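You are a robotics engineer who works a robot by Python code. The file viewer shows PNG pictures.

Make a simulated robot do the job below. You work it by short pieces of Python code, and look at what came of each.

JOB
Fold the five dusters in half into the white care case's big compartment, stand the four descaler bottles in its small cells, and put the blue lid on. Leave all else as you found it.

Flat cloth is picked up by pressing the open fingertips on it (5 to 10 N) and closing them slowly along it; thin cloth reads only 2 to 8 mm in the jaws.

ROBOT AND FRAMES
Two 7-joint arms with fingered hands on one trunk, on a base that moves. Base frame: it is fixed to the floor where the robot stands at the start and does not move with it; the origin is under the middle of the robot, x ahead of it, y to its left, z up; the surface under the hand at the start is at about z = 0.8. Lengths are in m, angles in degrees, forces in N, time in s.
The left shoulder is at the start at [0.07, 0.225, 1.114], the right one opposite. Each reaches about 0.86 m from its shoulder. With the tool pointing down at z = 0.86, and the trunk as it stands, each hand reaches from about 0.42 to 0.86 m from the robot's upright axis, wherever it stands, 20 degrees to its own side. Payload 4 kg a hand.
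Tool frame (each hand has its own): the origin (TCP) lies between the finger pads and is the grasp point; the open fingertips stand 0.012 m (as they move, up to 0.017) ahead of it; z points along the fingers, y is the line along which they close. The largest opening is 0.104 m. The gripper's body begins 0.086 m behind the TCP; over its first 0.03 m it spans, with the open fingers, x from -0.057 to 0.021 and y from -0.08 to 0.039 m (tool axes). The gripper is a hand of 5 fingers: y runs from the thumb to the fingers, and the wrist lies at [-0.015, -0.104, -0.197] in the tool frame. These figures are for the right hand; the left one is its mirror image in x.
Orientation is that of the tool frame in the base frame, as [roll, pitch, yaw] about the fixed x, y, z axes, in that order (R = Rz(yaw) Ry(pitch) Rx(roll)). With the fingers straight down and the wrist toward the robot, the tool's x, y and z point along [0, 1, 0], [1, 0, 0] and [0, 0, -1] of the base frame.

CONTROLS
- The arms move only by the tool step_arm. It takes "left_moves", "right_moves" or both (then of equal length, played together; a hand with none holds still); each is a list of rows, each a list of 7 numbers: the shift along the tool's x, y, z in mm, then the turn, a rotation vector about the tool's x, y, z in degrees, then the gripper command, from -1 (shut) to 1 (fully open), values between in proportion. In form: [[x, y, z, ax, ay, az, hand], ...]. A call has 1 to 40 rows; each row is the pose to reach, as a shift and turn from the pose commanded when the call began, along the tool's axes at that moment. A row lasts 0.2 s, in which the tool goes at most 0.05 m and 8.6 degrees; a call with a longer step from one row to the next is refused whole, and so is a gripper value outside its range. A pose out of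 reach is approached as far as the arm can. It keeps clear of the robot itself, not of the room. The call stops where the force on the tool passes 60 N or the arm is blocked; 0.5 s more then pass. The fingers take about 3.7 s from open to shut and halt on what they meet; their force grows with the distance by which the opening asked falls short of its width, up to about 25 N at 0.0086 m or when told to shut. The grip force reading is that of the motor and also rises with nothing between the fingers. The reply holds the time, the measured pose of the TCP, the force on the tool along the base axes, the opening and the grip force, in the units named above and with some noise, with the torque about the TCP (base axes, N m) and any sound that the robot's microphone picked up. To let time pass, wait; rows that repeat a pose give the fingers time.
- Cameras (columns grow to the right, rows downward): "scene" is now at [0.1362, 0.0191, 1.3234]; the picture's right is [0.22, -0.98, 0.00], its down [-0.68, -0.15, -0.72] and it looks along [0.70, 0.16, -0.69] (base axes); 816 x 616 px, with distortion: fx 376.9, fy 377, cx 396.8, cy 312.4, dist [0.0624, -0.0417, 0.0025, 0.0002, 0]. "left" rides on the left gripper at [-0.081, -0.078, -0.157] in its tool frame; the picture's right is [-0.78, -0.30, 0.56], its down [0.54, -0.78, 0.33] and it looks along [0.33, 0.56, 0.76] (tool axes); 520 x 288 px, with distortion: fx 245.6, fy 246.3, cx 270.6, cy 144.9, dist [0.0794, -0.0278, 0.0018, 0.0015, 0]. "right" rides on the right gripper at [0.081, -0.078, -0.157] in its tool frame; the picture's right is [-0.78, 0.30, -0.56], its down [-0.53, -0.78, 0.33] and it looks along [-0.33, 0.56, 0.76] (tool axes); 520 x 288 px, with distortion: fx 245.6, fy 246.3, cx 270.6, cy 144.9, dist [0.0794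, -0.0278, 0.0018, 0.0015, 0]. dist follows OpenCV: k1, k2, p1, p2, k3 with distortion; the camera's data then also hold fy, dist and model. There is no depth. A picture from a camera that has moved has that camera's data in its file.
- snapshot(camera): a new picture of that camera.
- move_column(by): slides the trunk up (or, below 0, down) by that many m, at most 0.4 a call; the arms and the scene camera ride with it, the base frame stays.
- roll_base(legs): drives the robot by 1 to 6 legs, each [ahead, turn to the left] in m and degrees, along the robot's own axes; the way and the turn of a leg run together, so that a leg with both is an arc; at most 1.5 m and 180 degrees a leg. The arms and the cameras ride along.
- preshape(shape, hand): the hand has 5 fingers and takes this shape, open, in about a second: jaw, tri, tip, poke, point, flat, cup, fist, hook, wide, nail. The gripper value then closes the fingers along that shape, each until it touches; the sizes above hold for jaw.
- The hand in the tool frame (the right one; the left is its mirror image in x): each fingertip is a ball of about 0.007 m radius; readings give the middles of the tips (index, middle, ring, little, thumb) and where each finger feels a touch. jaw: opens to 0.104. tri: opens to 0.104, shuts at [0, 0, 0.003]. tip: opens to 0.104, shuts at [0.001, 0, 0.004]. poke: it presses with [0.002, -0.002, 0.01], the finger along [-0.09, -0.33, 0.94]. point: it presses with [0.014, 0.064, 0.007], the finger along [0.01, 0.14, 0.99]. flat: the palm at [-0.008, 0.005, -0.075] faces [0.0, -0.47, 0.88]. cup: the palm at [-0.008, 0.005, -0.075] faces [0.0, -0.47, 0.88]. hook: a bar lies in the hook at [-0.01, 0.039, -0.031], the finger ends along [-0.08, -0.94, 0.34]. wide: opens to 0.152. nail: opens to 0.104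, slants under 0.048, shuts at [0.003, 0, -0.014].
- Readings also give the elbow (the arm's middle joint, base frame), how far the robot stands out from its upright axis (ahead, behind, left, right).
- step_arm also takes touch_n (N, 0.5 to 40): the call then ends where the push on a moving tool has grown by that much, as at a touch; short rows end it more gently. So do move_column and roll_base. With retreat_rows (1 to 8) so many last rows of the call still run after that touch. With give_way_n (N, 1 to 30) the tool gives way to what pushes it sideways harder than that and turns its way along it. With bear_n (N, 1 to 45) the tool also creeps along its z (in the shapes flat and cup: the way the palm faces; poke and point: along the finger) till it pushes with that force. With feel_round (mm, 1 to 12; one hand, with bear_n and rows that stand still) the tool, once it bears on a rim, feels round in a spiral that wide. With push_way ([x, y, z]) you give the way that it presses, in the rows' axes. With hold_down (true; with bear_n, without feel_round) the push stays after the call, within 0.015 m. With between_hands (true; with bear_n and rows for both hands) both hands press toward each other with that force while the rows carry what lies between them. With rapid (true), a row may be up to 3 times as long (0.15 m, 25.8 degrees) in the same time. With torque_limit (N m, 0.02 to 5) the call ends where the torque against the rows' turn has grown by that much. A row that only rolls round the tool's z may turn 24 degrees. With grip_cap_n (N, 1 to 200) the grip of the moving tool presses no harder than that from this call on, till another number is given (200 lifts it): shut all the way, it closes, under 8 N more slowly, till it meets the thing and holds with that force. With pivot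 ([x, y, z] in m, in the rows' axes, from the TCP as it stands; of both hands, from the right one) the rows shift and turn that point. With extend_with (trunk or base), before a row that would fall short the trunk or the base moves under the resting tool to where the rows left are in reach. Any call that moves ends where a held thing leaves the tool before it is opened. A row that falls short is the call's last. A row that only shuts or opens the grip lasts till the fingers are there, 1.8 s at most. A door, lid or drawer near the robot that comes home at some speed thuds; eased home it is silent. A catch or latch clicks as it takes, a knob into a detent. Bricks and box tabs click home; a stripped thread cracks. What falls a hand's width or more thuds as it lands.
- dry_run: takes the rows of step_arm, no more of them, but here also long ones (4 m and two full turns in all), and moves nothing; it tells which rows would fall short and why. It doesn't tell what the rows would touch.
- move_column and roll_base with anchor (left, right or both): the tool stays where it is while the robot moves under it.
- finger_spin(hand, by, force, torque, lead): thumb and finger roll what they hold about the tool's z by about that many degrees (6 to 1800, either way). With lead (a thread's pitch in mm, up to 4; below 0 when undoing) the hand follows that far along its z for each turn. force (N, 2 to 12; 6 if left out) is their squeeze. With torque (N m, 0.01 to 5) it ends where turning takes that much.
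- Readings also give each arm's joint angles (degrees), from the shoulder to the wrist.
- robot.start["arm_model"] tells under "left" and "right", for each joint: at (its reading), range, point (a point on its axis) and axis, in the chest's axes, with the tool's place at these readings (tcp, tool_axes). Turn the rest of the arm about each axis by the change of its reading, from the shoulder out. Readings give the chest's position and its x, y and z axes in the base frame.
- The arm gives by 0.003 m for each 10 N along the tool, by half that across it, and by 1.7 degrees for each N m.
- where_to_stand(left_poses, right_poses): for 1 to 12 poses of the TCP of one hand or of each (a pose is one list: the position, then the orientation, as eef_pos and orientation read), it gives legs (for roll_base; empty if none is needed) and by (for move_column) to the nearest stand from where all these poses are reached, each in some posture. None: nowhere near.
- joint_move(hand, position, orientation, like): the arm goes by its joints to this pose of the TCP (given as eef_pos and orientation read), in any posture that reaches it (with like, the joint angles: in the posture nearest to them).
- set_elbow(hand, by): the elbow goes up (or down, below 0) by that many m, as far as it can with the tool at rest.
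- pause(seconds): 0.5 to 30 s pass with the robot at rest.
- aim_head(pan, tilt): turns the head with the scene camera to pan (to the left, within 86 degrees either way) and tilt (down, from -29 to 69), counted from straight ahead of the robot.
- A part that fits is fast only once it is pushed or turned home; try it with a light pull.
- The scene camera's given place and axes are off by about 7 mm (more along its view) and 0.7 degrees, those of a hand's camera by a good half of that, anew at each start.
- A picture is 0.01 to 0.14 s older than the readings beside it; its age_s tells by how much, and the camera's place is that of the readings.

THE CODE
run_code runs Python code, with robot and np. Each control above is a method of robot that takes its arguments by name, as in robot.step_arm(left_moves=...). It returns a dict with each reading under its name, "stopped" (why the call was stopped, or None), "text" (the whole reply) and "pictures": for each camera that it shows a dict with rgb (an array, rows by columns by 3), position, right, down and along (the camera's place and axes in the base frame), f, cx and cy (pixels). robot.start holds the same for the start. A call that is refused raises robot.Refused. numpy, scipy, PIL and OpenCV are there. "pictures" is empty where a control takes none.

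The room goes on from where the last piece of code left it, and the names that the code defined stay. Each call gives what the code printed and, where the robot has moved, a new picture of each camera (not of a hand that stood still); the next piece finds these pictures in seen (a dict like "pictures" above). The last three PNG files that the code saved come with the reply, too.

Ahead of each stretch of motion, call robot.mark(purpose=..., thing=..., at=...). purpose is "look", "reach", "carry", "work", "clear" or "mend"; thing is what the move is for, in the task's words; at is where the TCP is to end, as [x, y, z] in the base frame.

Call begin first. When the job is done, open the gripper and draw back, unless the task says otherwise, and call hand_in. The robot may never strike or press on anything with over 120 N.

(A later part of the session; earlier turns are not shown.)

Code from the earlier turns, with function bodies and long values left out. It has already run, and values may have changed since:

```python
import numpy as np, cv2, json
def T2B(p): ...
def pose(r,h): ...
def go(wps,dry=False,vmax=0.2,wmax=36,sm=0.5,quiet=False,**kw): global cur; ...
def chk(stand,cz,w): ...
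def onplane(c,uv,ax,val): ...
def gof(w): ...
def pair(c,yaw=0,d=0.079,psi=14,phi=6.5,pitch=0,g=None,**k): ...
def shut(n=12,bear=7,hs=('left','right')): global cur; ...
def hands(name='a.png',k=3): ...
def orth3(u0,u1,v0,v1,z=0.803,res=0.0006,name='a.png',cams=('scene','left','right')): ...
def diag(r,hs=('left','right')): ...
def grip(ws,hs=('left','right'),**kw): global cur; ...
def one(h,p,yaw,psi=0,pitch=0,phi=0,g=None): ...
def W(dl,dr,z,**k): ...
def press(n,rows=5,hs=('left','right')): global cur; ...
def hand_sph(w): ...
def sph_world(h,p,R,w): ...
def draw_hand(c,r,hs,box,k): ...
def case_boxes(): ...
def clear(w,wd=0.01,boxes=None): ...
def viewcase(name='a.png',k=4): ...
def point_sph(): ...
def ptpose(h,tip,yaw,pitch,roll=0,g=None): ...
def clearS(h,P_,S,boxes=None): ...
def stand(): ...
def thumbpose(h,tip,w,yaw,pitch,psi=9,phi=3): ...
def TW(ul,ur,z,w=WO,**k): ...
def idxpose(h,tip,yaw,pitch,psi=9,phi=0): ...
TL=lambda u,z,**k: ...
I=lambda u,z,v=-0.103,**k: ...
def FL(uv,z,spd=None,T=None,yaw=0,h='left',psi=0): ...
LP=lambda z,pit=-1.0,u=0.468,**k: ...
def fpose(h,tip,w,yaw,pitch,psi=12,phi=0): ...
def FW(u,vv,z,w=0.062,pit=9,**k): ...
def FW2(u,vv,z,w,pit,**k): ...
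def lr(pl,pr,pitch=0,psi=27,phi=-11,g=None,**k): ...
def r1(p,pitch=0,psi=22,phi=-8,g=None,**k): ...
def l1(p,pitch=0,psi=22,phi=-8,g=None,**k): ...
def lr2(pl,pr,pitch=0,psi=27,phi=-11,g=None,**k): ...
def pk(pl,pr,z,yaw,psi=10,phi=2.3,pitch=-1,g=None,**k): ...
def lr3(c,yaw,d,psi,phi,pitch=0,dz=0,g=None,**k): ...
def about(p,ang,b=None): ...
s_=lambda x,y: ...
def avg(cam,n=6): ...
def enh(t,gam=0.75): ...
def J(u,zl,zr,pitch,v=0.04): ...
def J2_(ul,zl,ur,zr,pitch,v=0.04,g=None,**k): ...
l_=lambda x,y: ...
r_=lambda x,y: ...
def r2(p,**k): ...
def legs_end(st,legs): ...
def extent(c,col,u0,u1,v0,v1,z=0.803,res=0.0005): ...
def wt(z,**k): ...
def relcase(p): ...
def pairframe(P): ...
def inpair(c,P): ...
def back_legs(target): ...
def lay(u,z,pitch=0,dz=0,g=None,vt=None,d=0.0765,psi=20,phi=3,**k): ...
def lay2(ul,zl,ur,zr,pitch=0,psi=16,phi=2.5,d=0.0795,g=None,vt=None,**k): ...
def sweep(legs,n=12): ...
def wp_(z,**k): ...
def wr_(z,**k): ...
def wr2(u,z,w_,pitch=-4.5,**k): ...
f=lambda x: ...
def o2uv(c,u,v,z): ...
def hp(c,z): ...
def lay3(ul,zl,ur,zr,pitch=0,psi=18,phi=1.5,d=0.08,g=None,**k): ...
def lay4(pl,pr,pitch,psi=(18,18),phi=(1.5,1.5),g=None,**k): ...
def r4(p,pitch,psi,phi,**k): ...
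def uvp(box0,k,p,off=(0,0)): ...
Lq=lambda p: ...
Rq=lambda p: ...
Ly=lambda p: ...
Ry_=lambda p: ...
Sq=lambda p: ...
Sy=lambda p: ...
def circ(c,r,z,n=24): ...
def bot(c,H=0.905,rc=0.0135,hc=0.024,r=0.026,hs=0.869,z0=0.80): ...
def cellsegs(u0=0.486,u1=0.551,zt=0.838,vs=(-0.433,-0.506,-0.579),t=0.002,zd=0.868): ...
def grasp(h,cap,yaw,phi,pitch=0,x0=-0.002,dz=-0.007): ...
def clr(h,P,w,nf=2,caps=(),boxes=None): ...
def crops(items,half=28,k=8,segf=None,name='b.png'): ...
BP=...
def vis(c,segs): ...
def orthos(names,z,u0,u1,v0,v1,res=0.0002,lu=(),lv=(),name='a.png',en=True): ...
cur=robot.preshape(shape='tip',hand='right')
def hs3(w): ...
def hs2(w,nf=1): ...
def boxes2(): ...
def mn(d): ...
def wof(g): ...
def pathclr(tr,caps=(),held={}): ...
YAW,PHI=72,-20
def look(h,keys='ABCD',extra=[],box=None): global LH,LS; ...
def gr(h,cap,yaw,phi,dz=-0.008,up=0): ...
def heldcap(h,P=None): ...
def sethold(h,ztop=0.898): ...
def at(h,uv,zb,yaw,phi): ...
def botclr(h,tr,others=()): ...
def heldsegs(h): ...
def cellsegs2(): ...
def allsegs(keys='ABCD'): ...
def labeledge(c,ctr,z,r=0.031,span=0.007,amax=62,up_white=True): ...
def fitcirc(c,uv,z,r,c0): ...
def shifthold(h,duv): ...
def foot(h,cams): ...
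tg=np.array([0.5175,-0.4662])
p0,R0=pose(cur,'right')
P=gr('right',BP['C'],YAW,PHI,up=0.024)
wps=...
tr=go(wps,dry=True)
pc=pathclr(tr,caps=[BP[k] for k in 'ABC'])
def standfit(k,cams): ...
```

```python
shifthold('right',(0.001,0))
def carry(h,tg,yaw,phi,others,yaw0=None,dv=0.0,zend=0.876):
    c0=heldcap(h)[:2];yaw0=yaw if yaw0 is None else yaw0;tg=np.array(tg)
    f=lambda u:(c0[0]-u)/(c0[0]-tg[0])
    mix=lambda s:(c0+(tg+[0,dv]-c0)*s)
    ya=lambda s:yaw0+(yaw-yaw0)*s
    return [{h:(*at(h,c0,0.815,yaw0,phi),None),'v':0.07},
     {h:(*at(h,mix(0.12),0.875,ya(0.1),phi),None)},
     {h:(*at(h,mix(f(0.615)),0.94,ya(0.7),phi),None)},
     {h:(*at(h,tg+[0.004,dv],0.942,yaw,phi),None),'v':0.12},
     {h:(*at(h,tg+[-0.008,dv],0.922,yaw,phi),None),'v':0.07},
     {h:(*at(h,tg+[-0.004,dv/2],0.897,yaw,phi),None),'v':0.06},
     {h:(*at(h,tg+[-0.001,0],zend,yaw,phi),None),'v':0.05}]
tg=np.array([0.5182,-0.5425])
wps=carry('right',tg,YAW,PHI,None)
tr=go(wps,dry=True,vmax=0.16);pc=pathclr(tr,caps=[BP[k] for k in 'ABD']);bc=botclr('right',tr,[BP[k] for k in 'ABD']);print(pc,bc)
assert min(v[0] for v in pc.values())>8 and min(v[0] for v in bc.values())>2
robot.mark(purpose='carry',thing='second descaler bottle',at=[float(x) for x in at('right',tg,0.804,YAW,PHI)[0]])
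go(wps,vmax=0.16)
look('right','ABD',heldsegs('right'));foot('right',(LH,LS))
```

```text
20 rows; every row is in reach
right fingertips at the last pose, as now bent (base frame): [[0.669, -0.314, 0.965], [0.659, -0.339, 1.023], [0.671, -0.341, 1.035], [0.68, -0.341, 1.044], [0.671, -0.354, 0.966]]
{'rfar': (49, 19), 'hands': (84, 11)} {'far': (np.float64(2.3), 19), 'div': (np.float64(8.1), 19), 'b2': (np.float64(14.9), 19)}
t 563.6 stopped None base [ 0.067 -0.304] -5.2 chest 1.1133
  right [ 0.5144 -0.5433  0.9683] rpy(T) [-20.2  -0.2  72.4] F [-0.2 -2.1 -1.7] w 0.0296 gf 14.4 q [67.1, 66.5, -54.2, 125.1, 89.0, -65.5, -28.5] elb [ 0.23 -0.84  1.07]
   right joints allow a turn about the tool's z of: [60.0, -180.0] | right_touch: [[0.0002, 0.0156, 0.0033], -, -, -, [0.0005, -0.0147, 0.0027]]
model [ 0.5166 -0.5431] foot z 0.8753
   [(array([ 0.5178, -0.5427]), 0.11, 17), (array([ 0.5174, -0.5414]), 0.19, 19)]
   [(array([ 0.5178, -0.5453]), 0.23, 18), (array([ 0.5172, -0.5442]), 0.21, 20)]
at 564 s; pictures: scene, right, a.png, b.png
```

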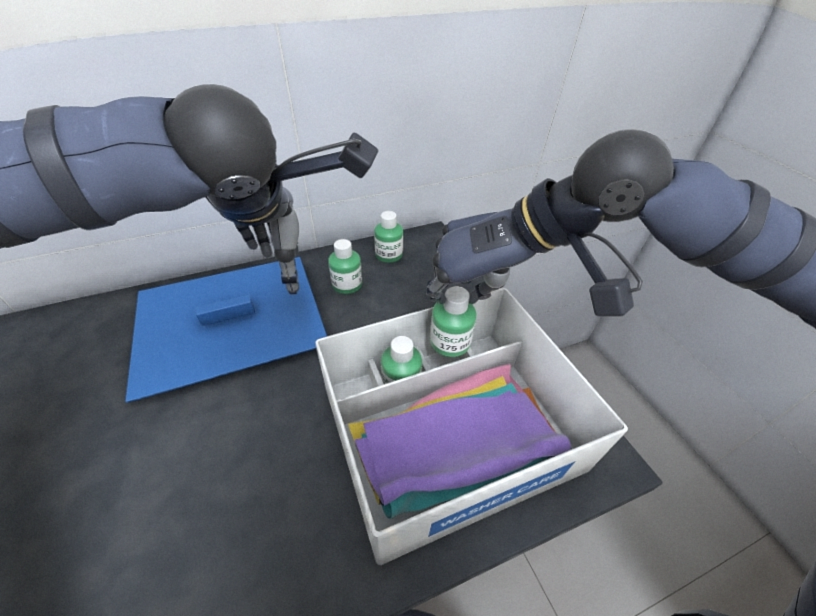

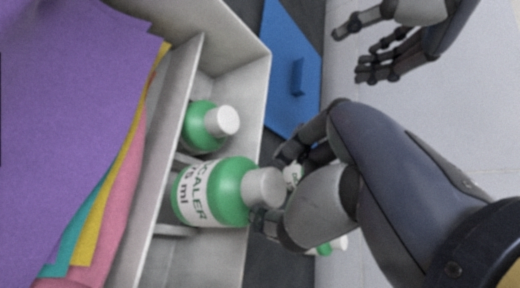

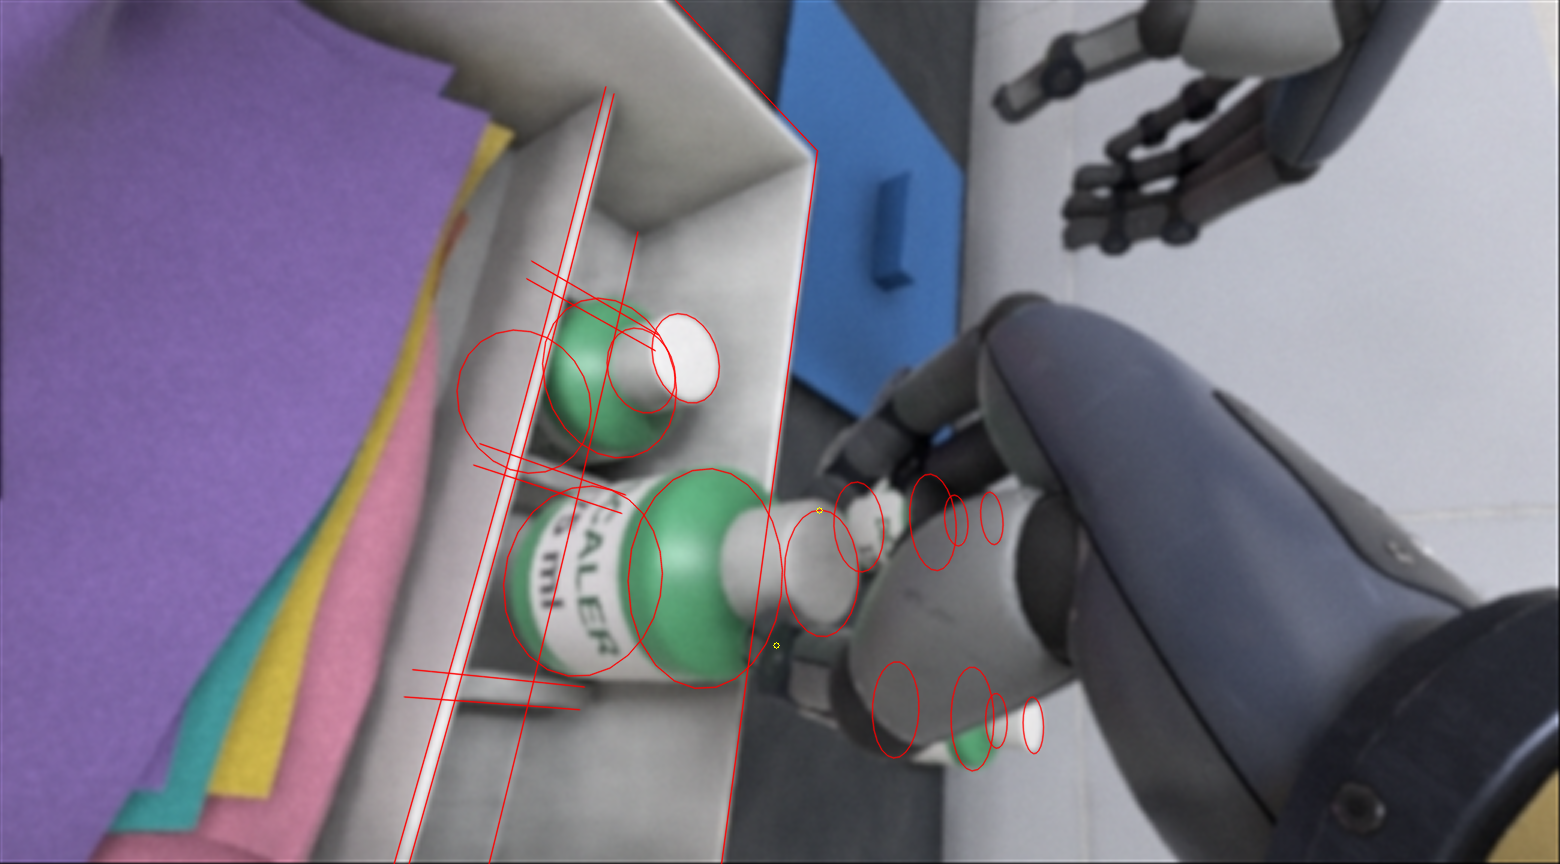

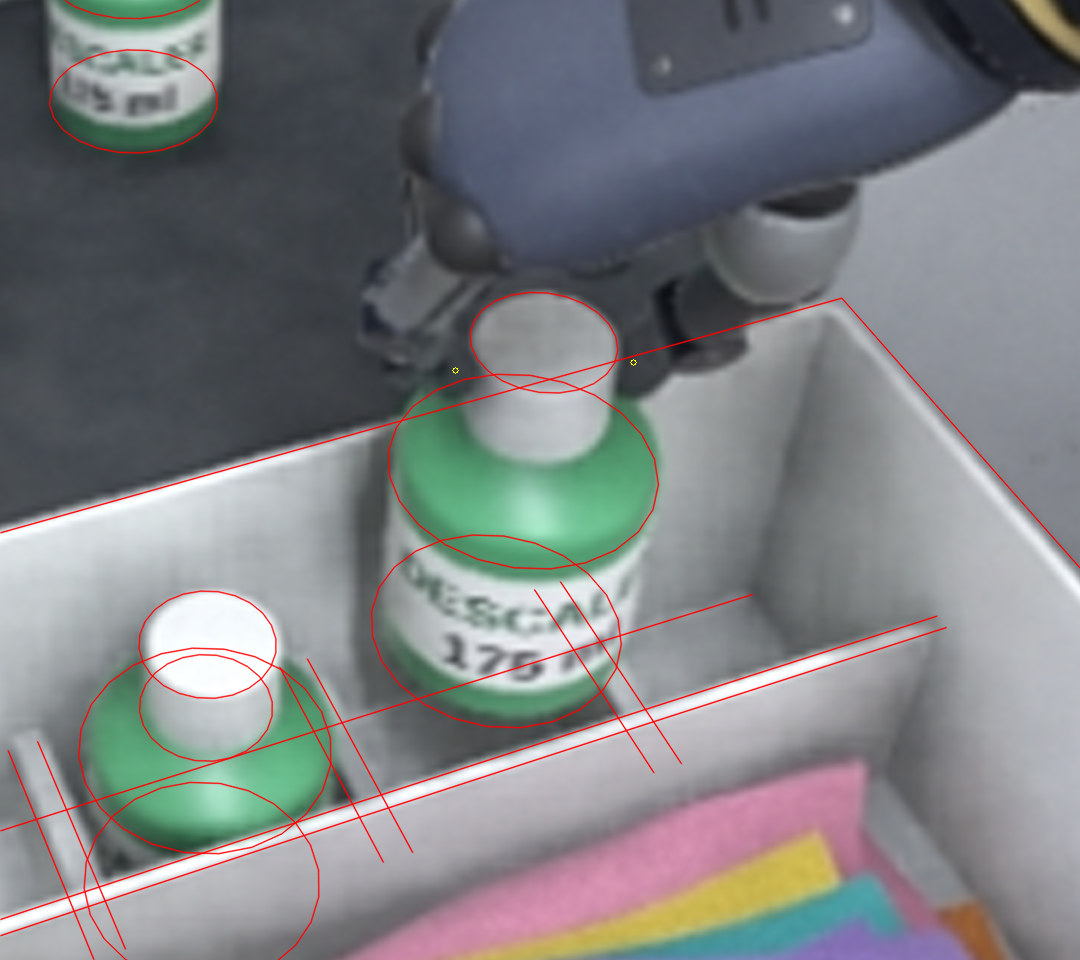

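```python
tg=np.array([0.5174,-0.5427])
P=at('right',tg,0.8027,YAW,PHI)
print(mn(clr('right',P,0.046,caps=[BP['D']])))
go([{'right':(*at('right',tg,0.86,YAW,PHI),None)},{'right':(*P,None)}],vmax=0.05,touch_n=6)
diag(cur,['right']);print(heldcap('right'))
look('right','ABD',heldsegs('right'))
```

```text
{'far': 15, 'div': 23, 'b0': 13}
t 567.1 stopped None base [ 0.067 -0.304] -5.2 chest 1.1134
  right [ 0.5155 -0.5431  0.8976] rpy(T) [-20.3   0.2  71.9] F [-1.  -2.3  3.5] w 0.0292 gf 15.2 q [58.1, 67.2, -58.3, 125.4, 79.9, -57.0, -29.6] elb [ 0.21 -0.84  1.05]
   right joints allow a turn about the tool's z of: [100.0, -190.0] | right_touch: [[-0.0003, 0.0161, 0.0034], -, -, -, [0.0, -0.0145, 0.0031]]
   right z 0.8976 w 0.0292 gf 15.2 Ftool [-0.9 -2.5 -3.4] Mtool [-0.31 -0.03 -0.24] tip z [0.8953 0.9554 0.9686 0.9749 0.8963] y [ 0.0196 -0.003  -0.0041 -0.0058 -0.0204] [[-0.0003, 0.0161, 0.0034], None, None, None, [0.0, -0.0145, 0.0031]]
[ 0.5177 -0.5429  0.9026]
at 567 s; pictures: scene, right, a.png, b.png
```

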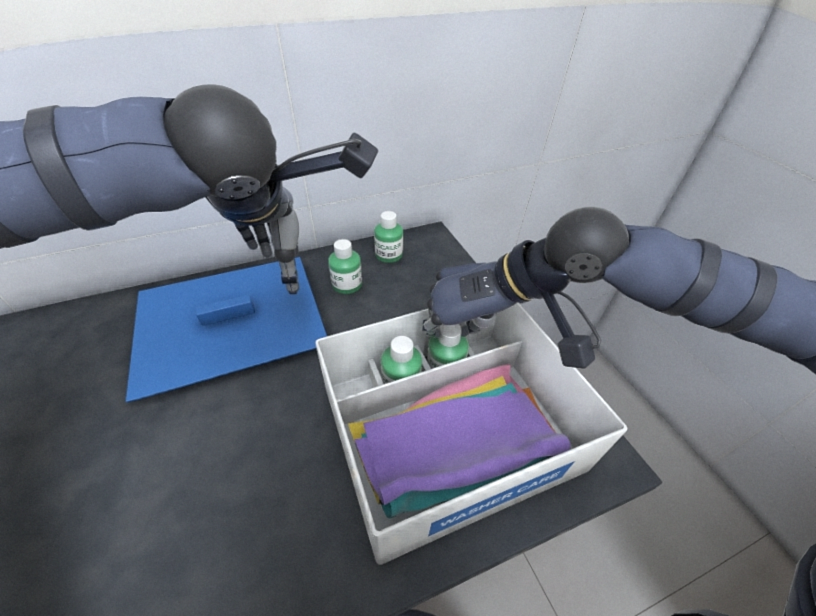

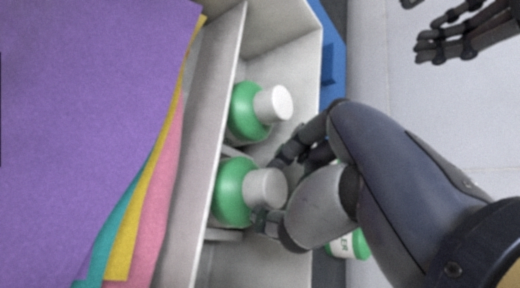

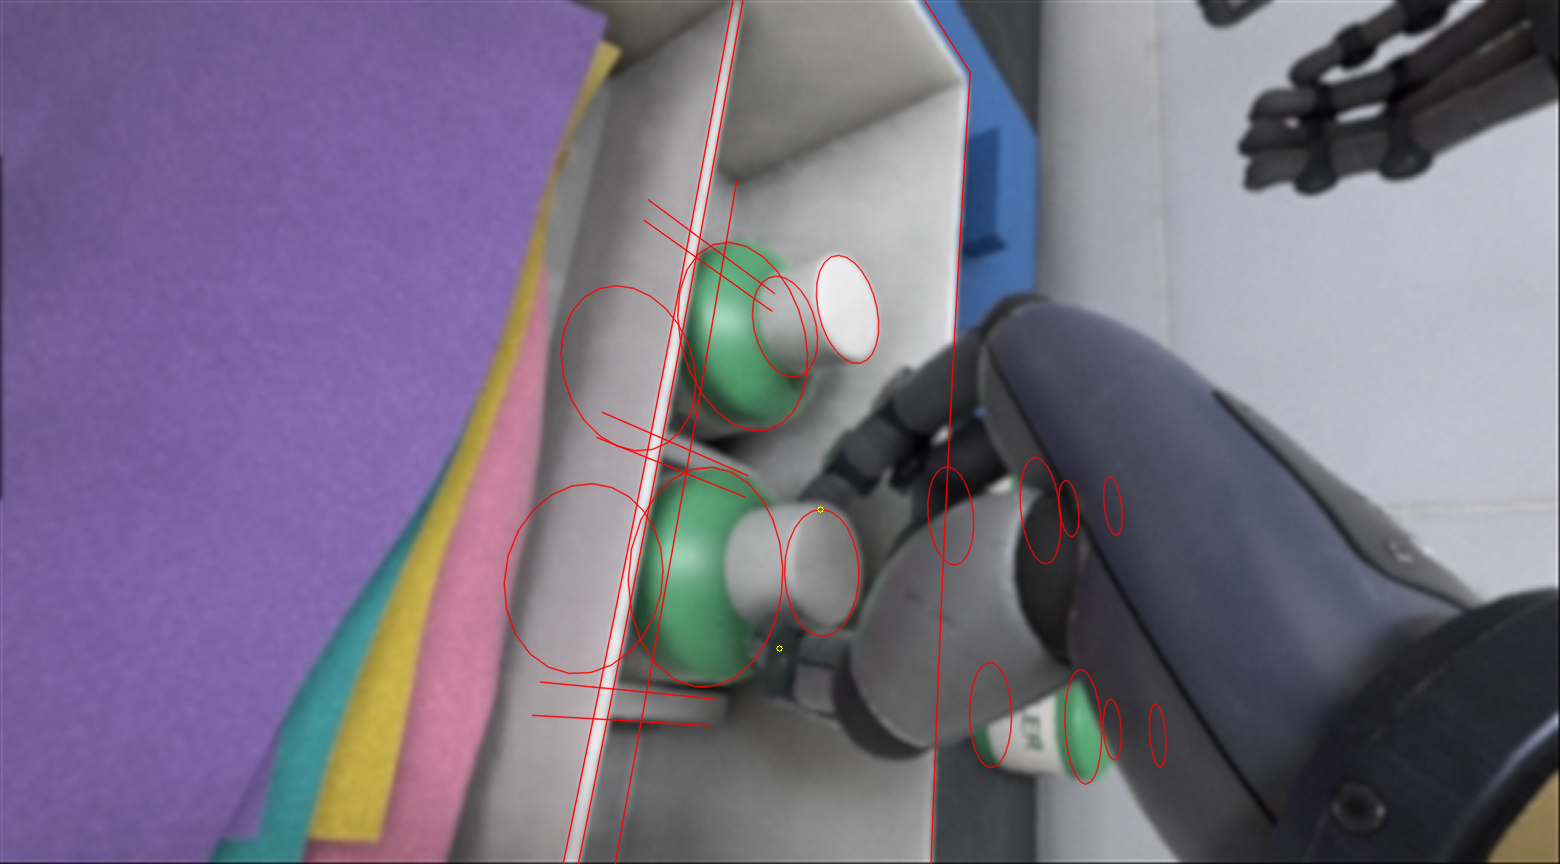

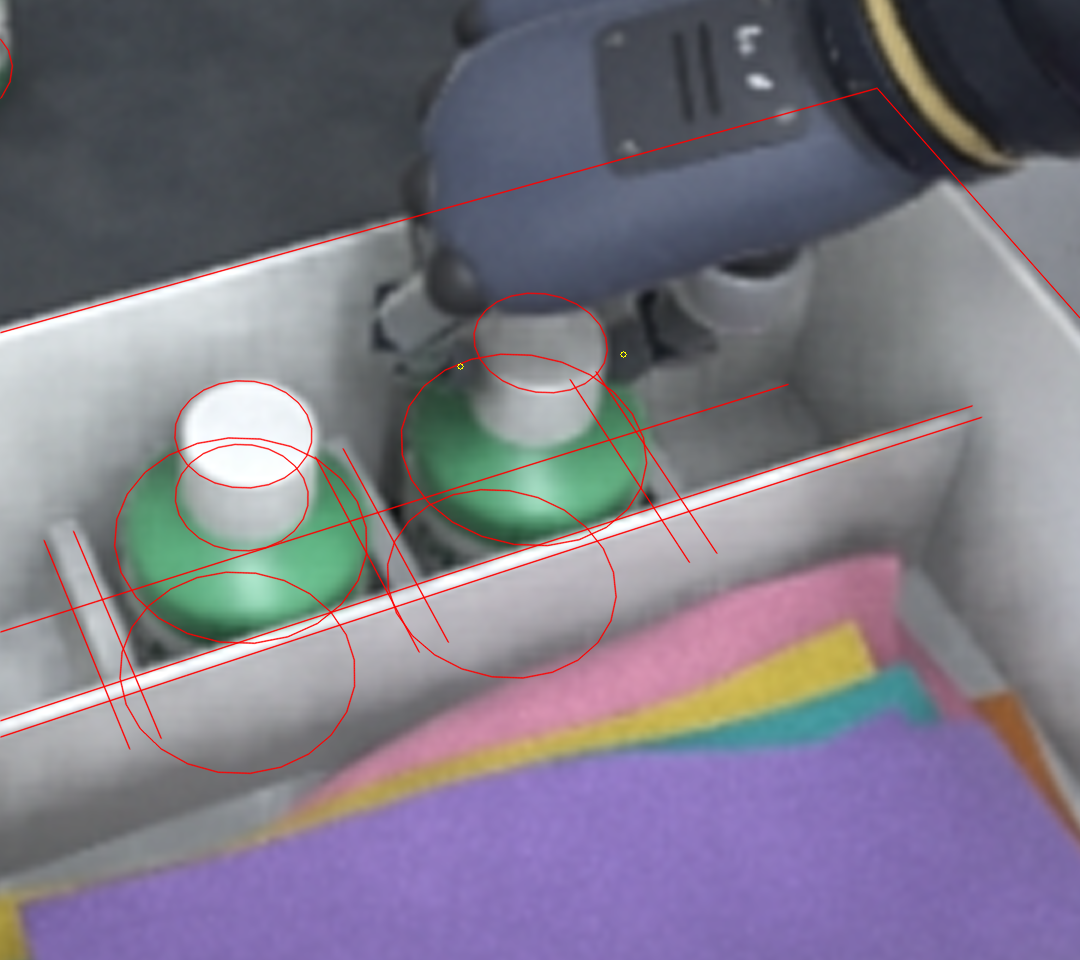

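```python
BP['C']=np.array([0.5180,-0.5430,0.902])
p0,R0=pose(cur,'right')
robot.mark(purpose='clear',thing='second descaler bottle',at=[float(x) for x in p0+[0,0,0.06]])
grip([0.036,0.043,0.043],hs=('right',))
p0,R0=pose(cur,'right')
YB,PB=45,-35
P=gr('right',BP['B'],YB,PB,dz=-0.0075,up=0.024)
wps=[{'right':(p0+[0,0,0.04],R0,gof(0.044)),'v':0.08},{'right':(p0+T2B([0.025,-0.003,0.068]),R0,gof(0.048))},{'right':(P[0]+T2B([-0.06,0.0,0.035]),P[1],gof(0.05))},{'right':(*P,None),'v':0.1}]
tr=go(wps,dry=True);pc=pathclr(tr,caps=[BP[k] for k in 'ABD']);print(pc)
if cur['right_grip_width']>0.04 and min(v[0] for v in pc.values())>8:
    robot.mark(purpose='reach',thing='third descaler bottle',at=[float(x) for x in gr('right',BP['B'],YB,PB)[0]])
    go(wps)
look('right');standfit('B',(LH,LS))
```

```text
569.3 None
   right z 0.8979 w 0.0412 gf 0.1 Ftool [ 0.9 -1.6  0.2] Mtool [-0.34 -0.02 -0.2 ] tip z [0.8937 0.9448 0.9589 0.9693 0.8954] y [ 0.0281 -0.0034 -0.0079 -0.0082 -0.0283] None
16 rows; every row is in reach
right fingertips at the last pose, as now bent (base frame): [[0.996, -0.214, 0.911], [0.963, -0.234, 0.958], [0.968, -0.241, 0.975], [0.973, -0.243, 0.987], [0.972, -0.266, 0.912]]
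{'rfar': (14, 2), 'rdiv': (28, 0), 'rwall': (26, 15), 'rb1': (14, 15), 'rb2': (17, 0), 'hands': (109, 8)}
t 572.8 stopped None base [ 0.067 -0.304] -5.2 chest 1.1136
  right [ 0.8414 -0.5596  0.9142] rpy(T) [-34.8   0.   45.1] F [-2.8 -1.  -1. ] w 0.0488 gf 0.1 q [75.2, 22.3, -63.4, 56.9, 51.6, -52.4, -28.8] elb [ 0.41 -0.67  1.04]
   right joints allow a turn about the tool's z of: [120.0, -30.0]
B [ 0.8425 -0.5632  0.898 ] [(array([ 0.8417, -0.5629]), 0.18, 21), (array([ 0.8422, -0.5631]), 0.14, 21)]
B [ 0.8425 -0.5632  0.898 ] [(array([ 0.8425, -0.563 ]), 0.57, 21), (array([ 0.843, -0.564]), 0.46, 21)]
at 573 s; pictures: scene, right, a.png, b.png
```

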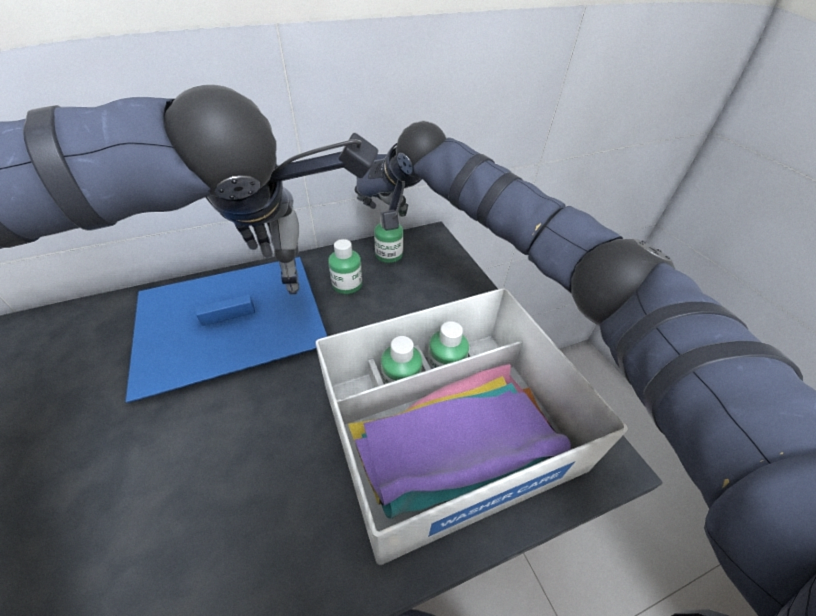

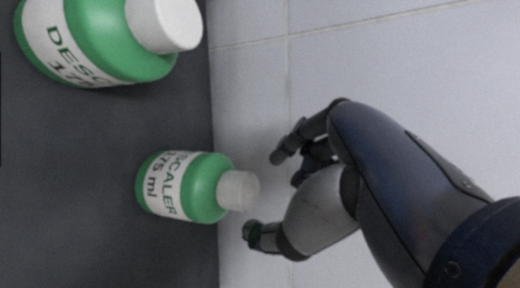

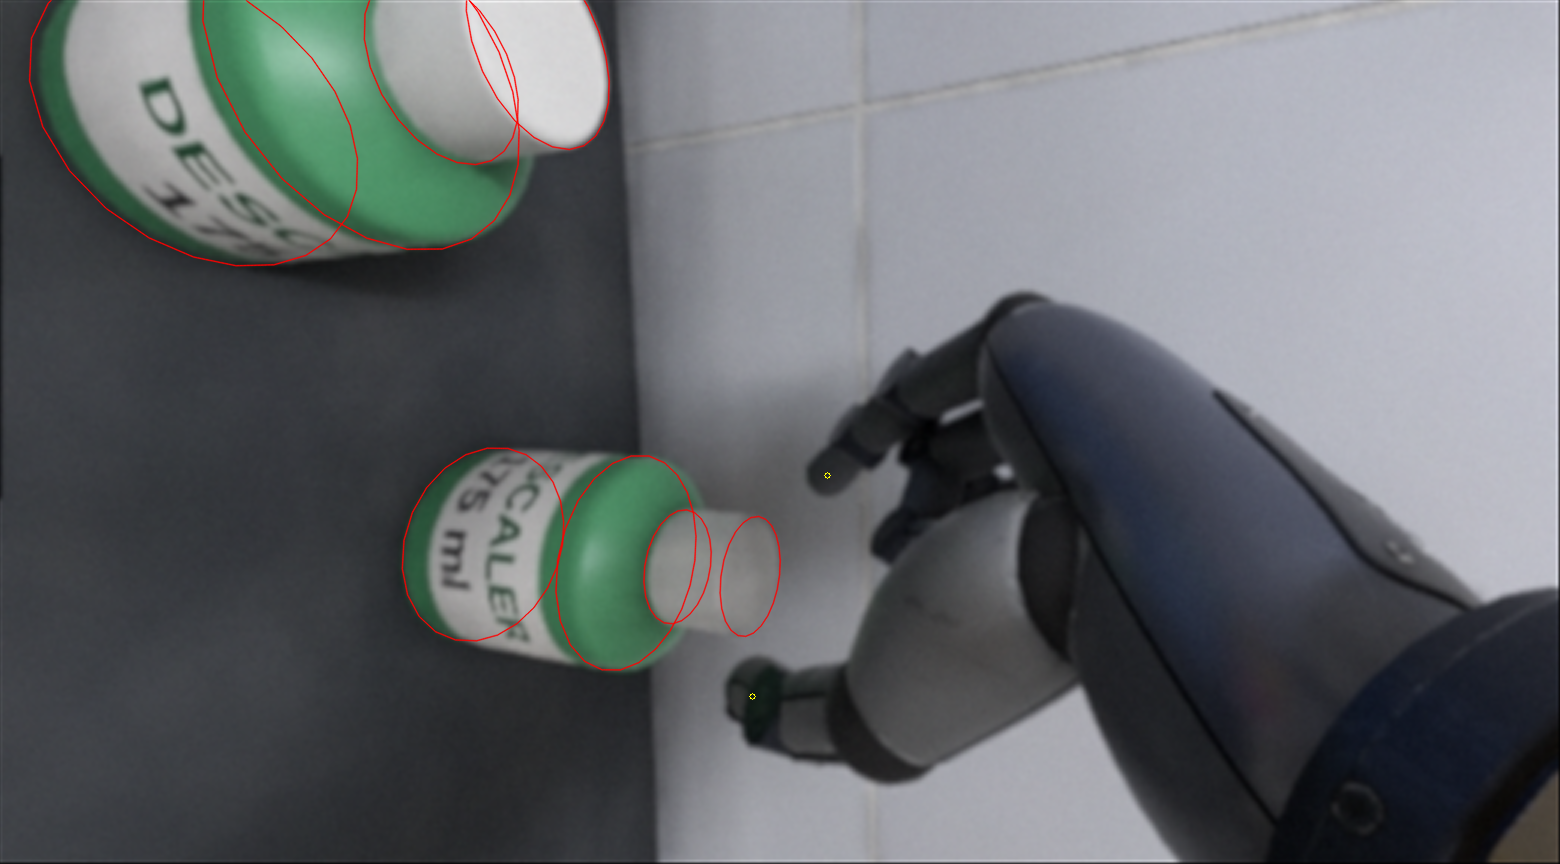

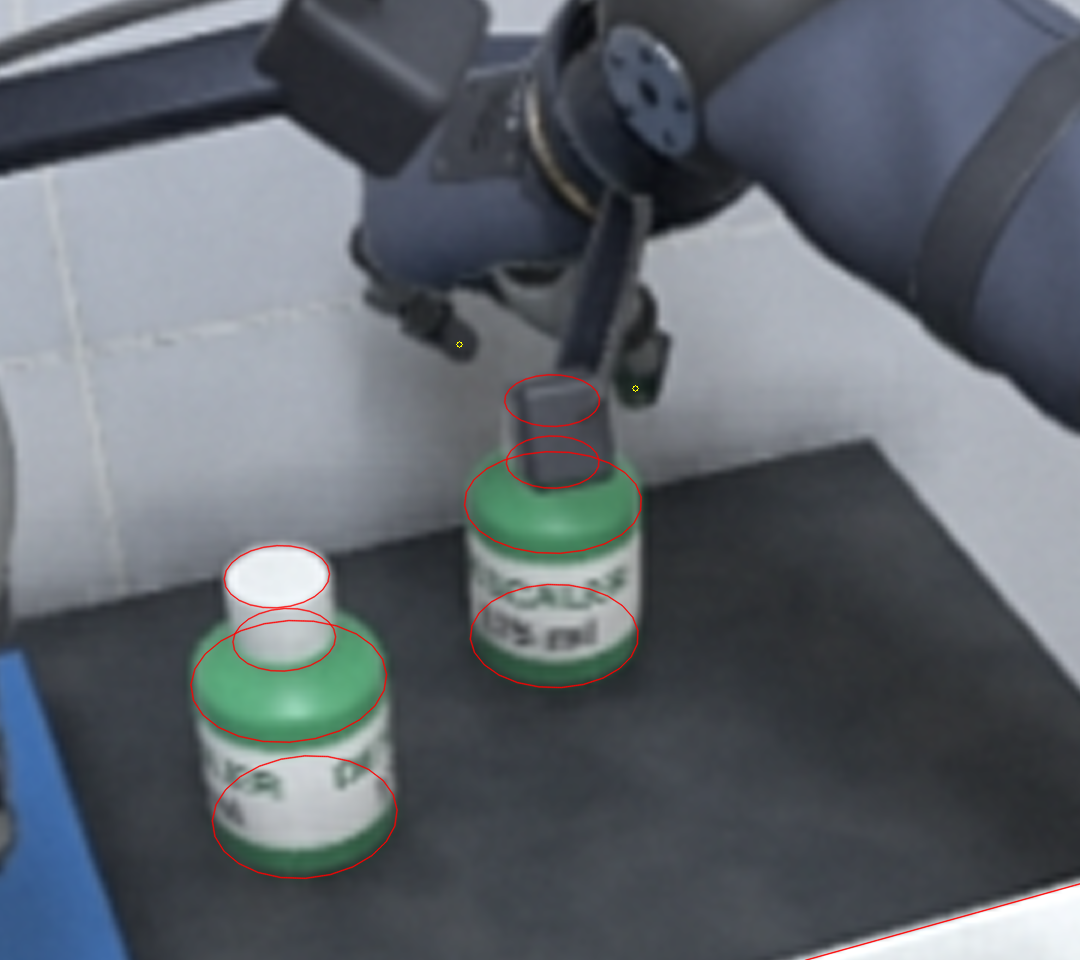

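```python
BP['B']=np.array([0.8418,-0.5634,0.898])
go([{'right':(*gr('right',BP['B'],YB,PB,dz=-0.0075),gof(0.046))}],vmax=0.06)
grip([0.036,0.028,0.0],hs=('right',),grip_cap_n=15)
sethold('right')
look('right','ACD',heldsegs('right'));foot('right',(LH,LS))
tg=np.array([0.5188,-0.6188])
wps=carry('right',tg,YB,PB,None,dv=0.008)
full=wps+[{'right':(*at('right',tg,0.803,YB,PB),None),'v':0.03}]
tr=go(full,dry=True,vmax=0.16);pc=pathclr(tr,caps=[BP[k] for k in 'ACD'],held={'right':1});bc=botclr('right',tr,[BP[k] for k in 'ACD']);print(pc,bc)
```

```text
t 574.3 stopped None base [ 0.067 -0.304] -5.2 chest 1.1136
  right [ 0.8416 -0.5619  0.8938] rpy(T) [-34.9  -0.1  45.1] F [-1.2 -2.3 -0.1] w 0.0452 gf 0.0 q [73.4, 22.3, -63.6, 56.3, 50.7, -50.2, -28.9] elb [ 0.41 -0.67  1.03]
   right joints allow a turn about the tool's z of: [110.0, -40.0]
575.8 None
   right z 0.8938 w 0.0304 gf 15.0 Ftool [-0.5 -3.1  0.3] Mtool [-0.52  0.09 -0.39] tip z [0.8898 0.9421 0.9574 0.9701 0.8913] y [ 0.0184 -0.0045 -0.0069 -0.0078 -0.0219] [[0.0021, 0.0131, 0.0021], None, None, None, [0.0003, -0.0167, 0.002]]
hold (array([ 0.0012, -0.0018,  0.002 ]), np.float64(0.00657046041469278)) [ 0.8403 -0.5635  0.898 ]
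model [ 0.8403 -0.5635] foot z 0.8
   [(array([ 0.8425, -0.5629]), 0.13, 21), (array([ 0.8432, -0.562 ]), 0.11, 19)]
   [(array([ 0.8436, -0.5632]), 0.48, 21), (array([ 0.8439, -0.5628]), 0.4, 11)]
35 rows; every row is in reach
right fingertips at the last pose, as now bent (base frame): [[0.707, -0.385, 0.893], [0.676, -0.395, 0.945], [0.682, -0.402, 0.961], [0.687, -0.404, 0.972], [0.691, -0.422, 0.895]]
{'rfar': (2, 34), 'rR': (5, 32), 'rdiv': (23, 34), 'rwall': (26, 0), 'rb1': (16, 34), 'hands': (84, 7)} {'far': (np.float64(0.7), 34), 'R': (np.float64(3.7), 32), 'div': (np.float64(1.9), 22), 'wall': (np.float64(38.7), 0), 'b1': (np.float64(13.7), 21)}
at 576 s; pictures: scene, right, a.png, b.png
```

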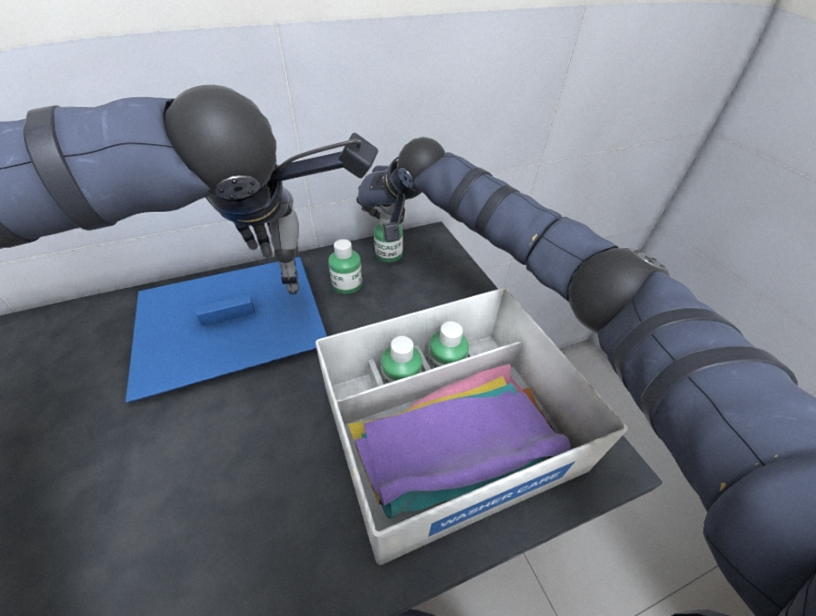

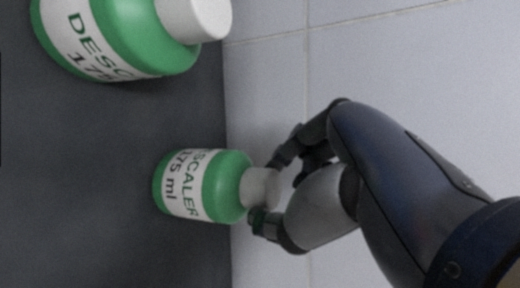

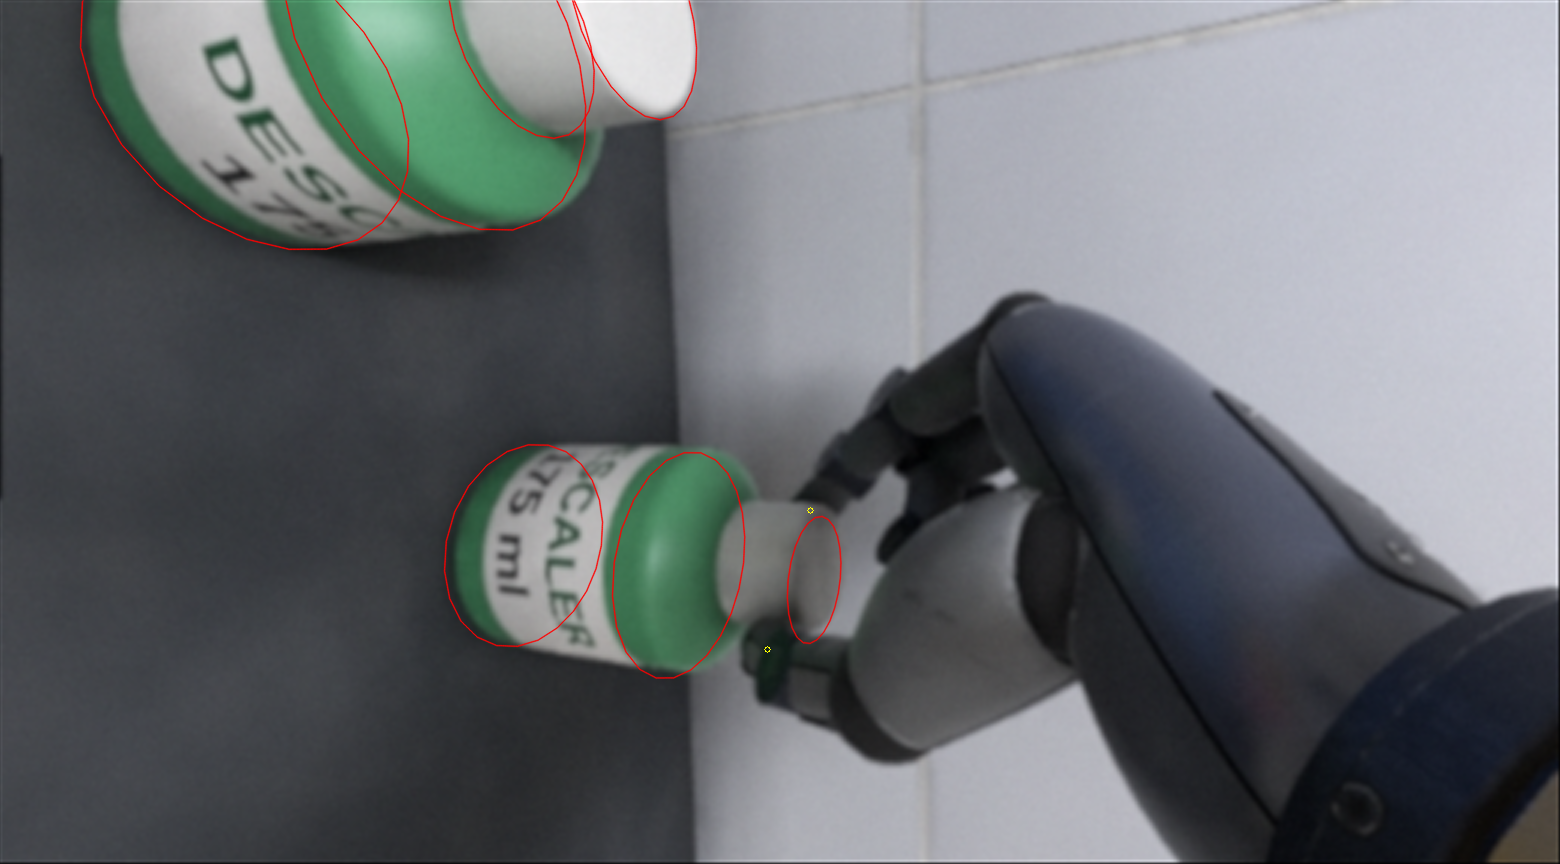

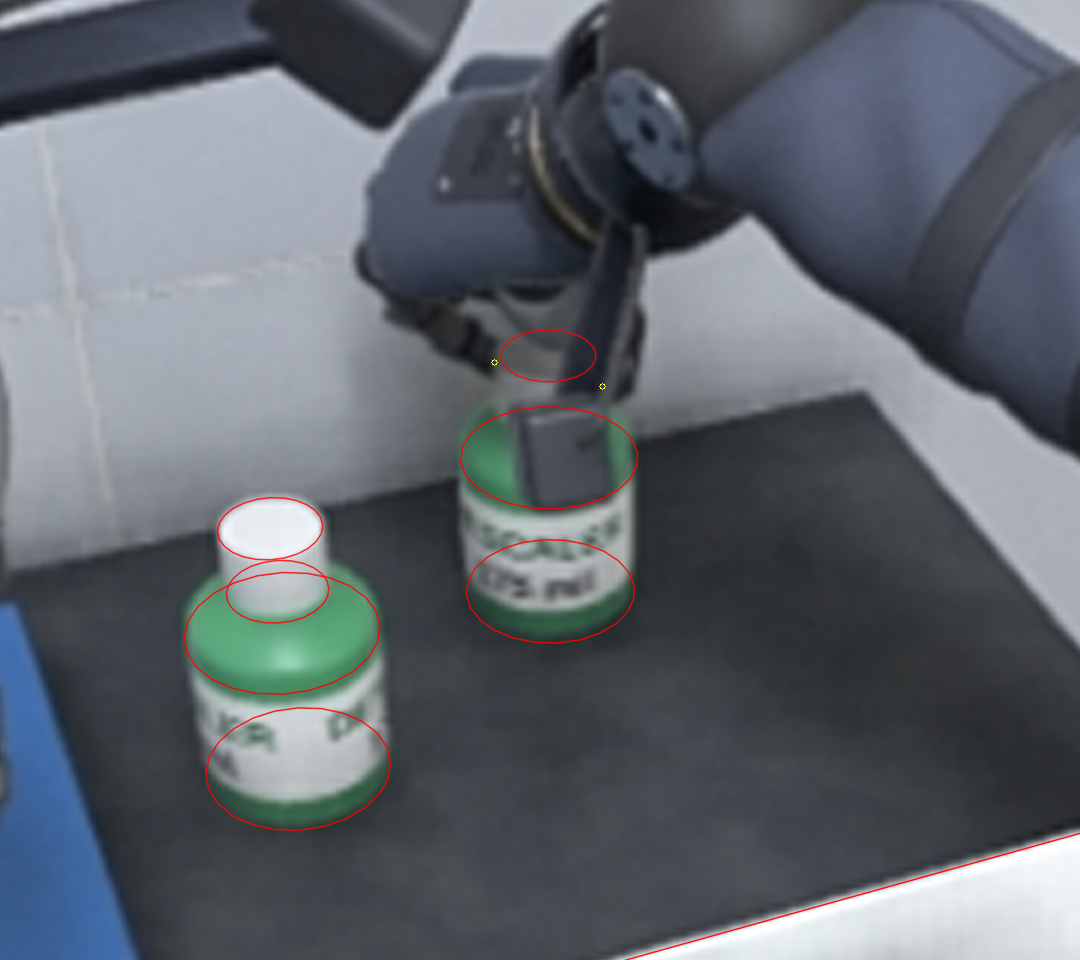

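```python
shifthold('right',(0.0023,0.0005))
wps=carry('right',tg,YB,PB,None,dv=0.007)
tr=go(wps,dry=True,vmax=0.17);bc=botclr('right',tr,[BP[k] for k in 'ACD']);print(bc)
assert min(v[0] for v in bc.values())>1
robot.mark(purpose='carry',thing='third descaler bottle',at=[float(x) for x in at('right',tg,0.804,YB,PB)[0]])
go(wps,vmax=0.17)
look('right','ACD',heldsegs('right'));foot('right',(LH,LS))
```

```text
22 rows; every row is in reach
right fingertips at the last pose, as now bent (base frame): [[0.704, -0.386, 0.966], [0.673, -0.396, 1.018], [0.679, -0.404, 1.034], [0.684, -0.406, 1.045], [0.687, -0.423, 0.968]]
{'far': (np.float64(1.7), 21), 'R': (np.float64(3.7), 21), 'div': (np.float64(8.2), 21), 'wall': (np.float64(36.4), 0), 'b1': (np.float64(13.9), 21)}
t 580.5 stopped None base [ 0.067 -0.304] -5.2 chest 1.1129
  right [ 0.5162 -0.6168  0.9693] rpy(T) [-35.    0.2  44.7] F [-2.3 -2.6 -2.6] w 0.0284 gf 14.8 q [64.6, 75.1, -55.9, 137.6, 55.4, -68.3, 2.4] elb [ 0.18 -0.86  1.08]
   right joints allow a turn about the tool's z of: [20.0, -220.0] | right_touch: [[0.0002, 0.0138, 0.0024], -, -, -, [0.0006, -0.0161, 0.0018]]
model [ 0.5173 -0.6178] foot z 0.8755
   [(array([ 0.5185, -0.6173]), 0.08, 18), (array([ 0.5183, -0.6166]), 0.15, 21)]
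   [(array([ 0.5175, -0.6182]), 0.26, 19), (array([ 0.5169, -0.6181]), 0.29, 21)]
at 581 s; pictures: scene, right, a.png, b.png
```

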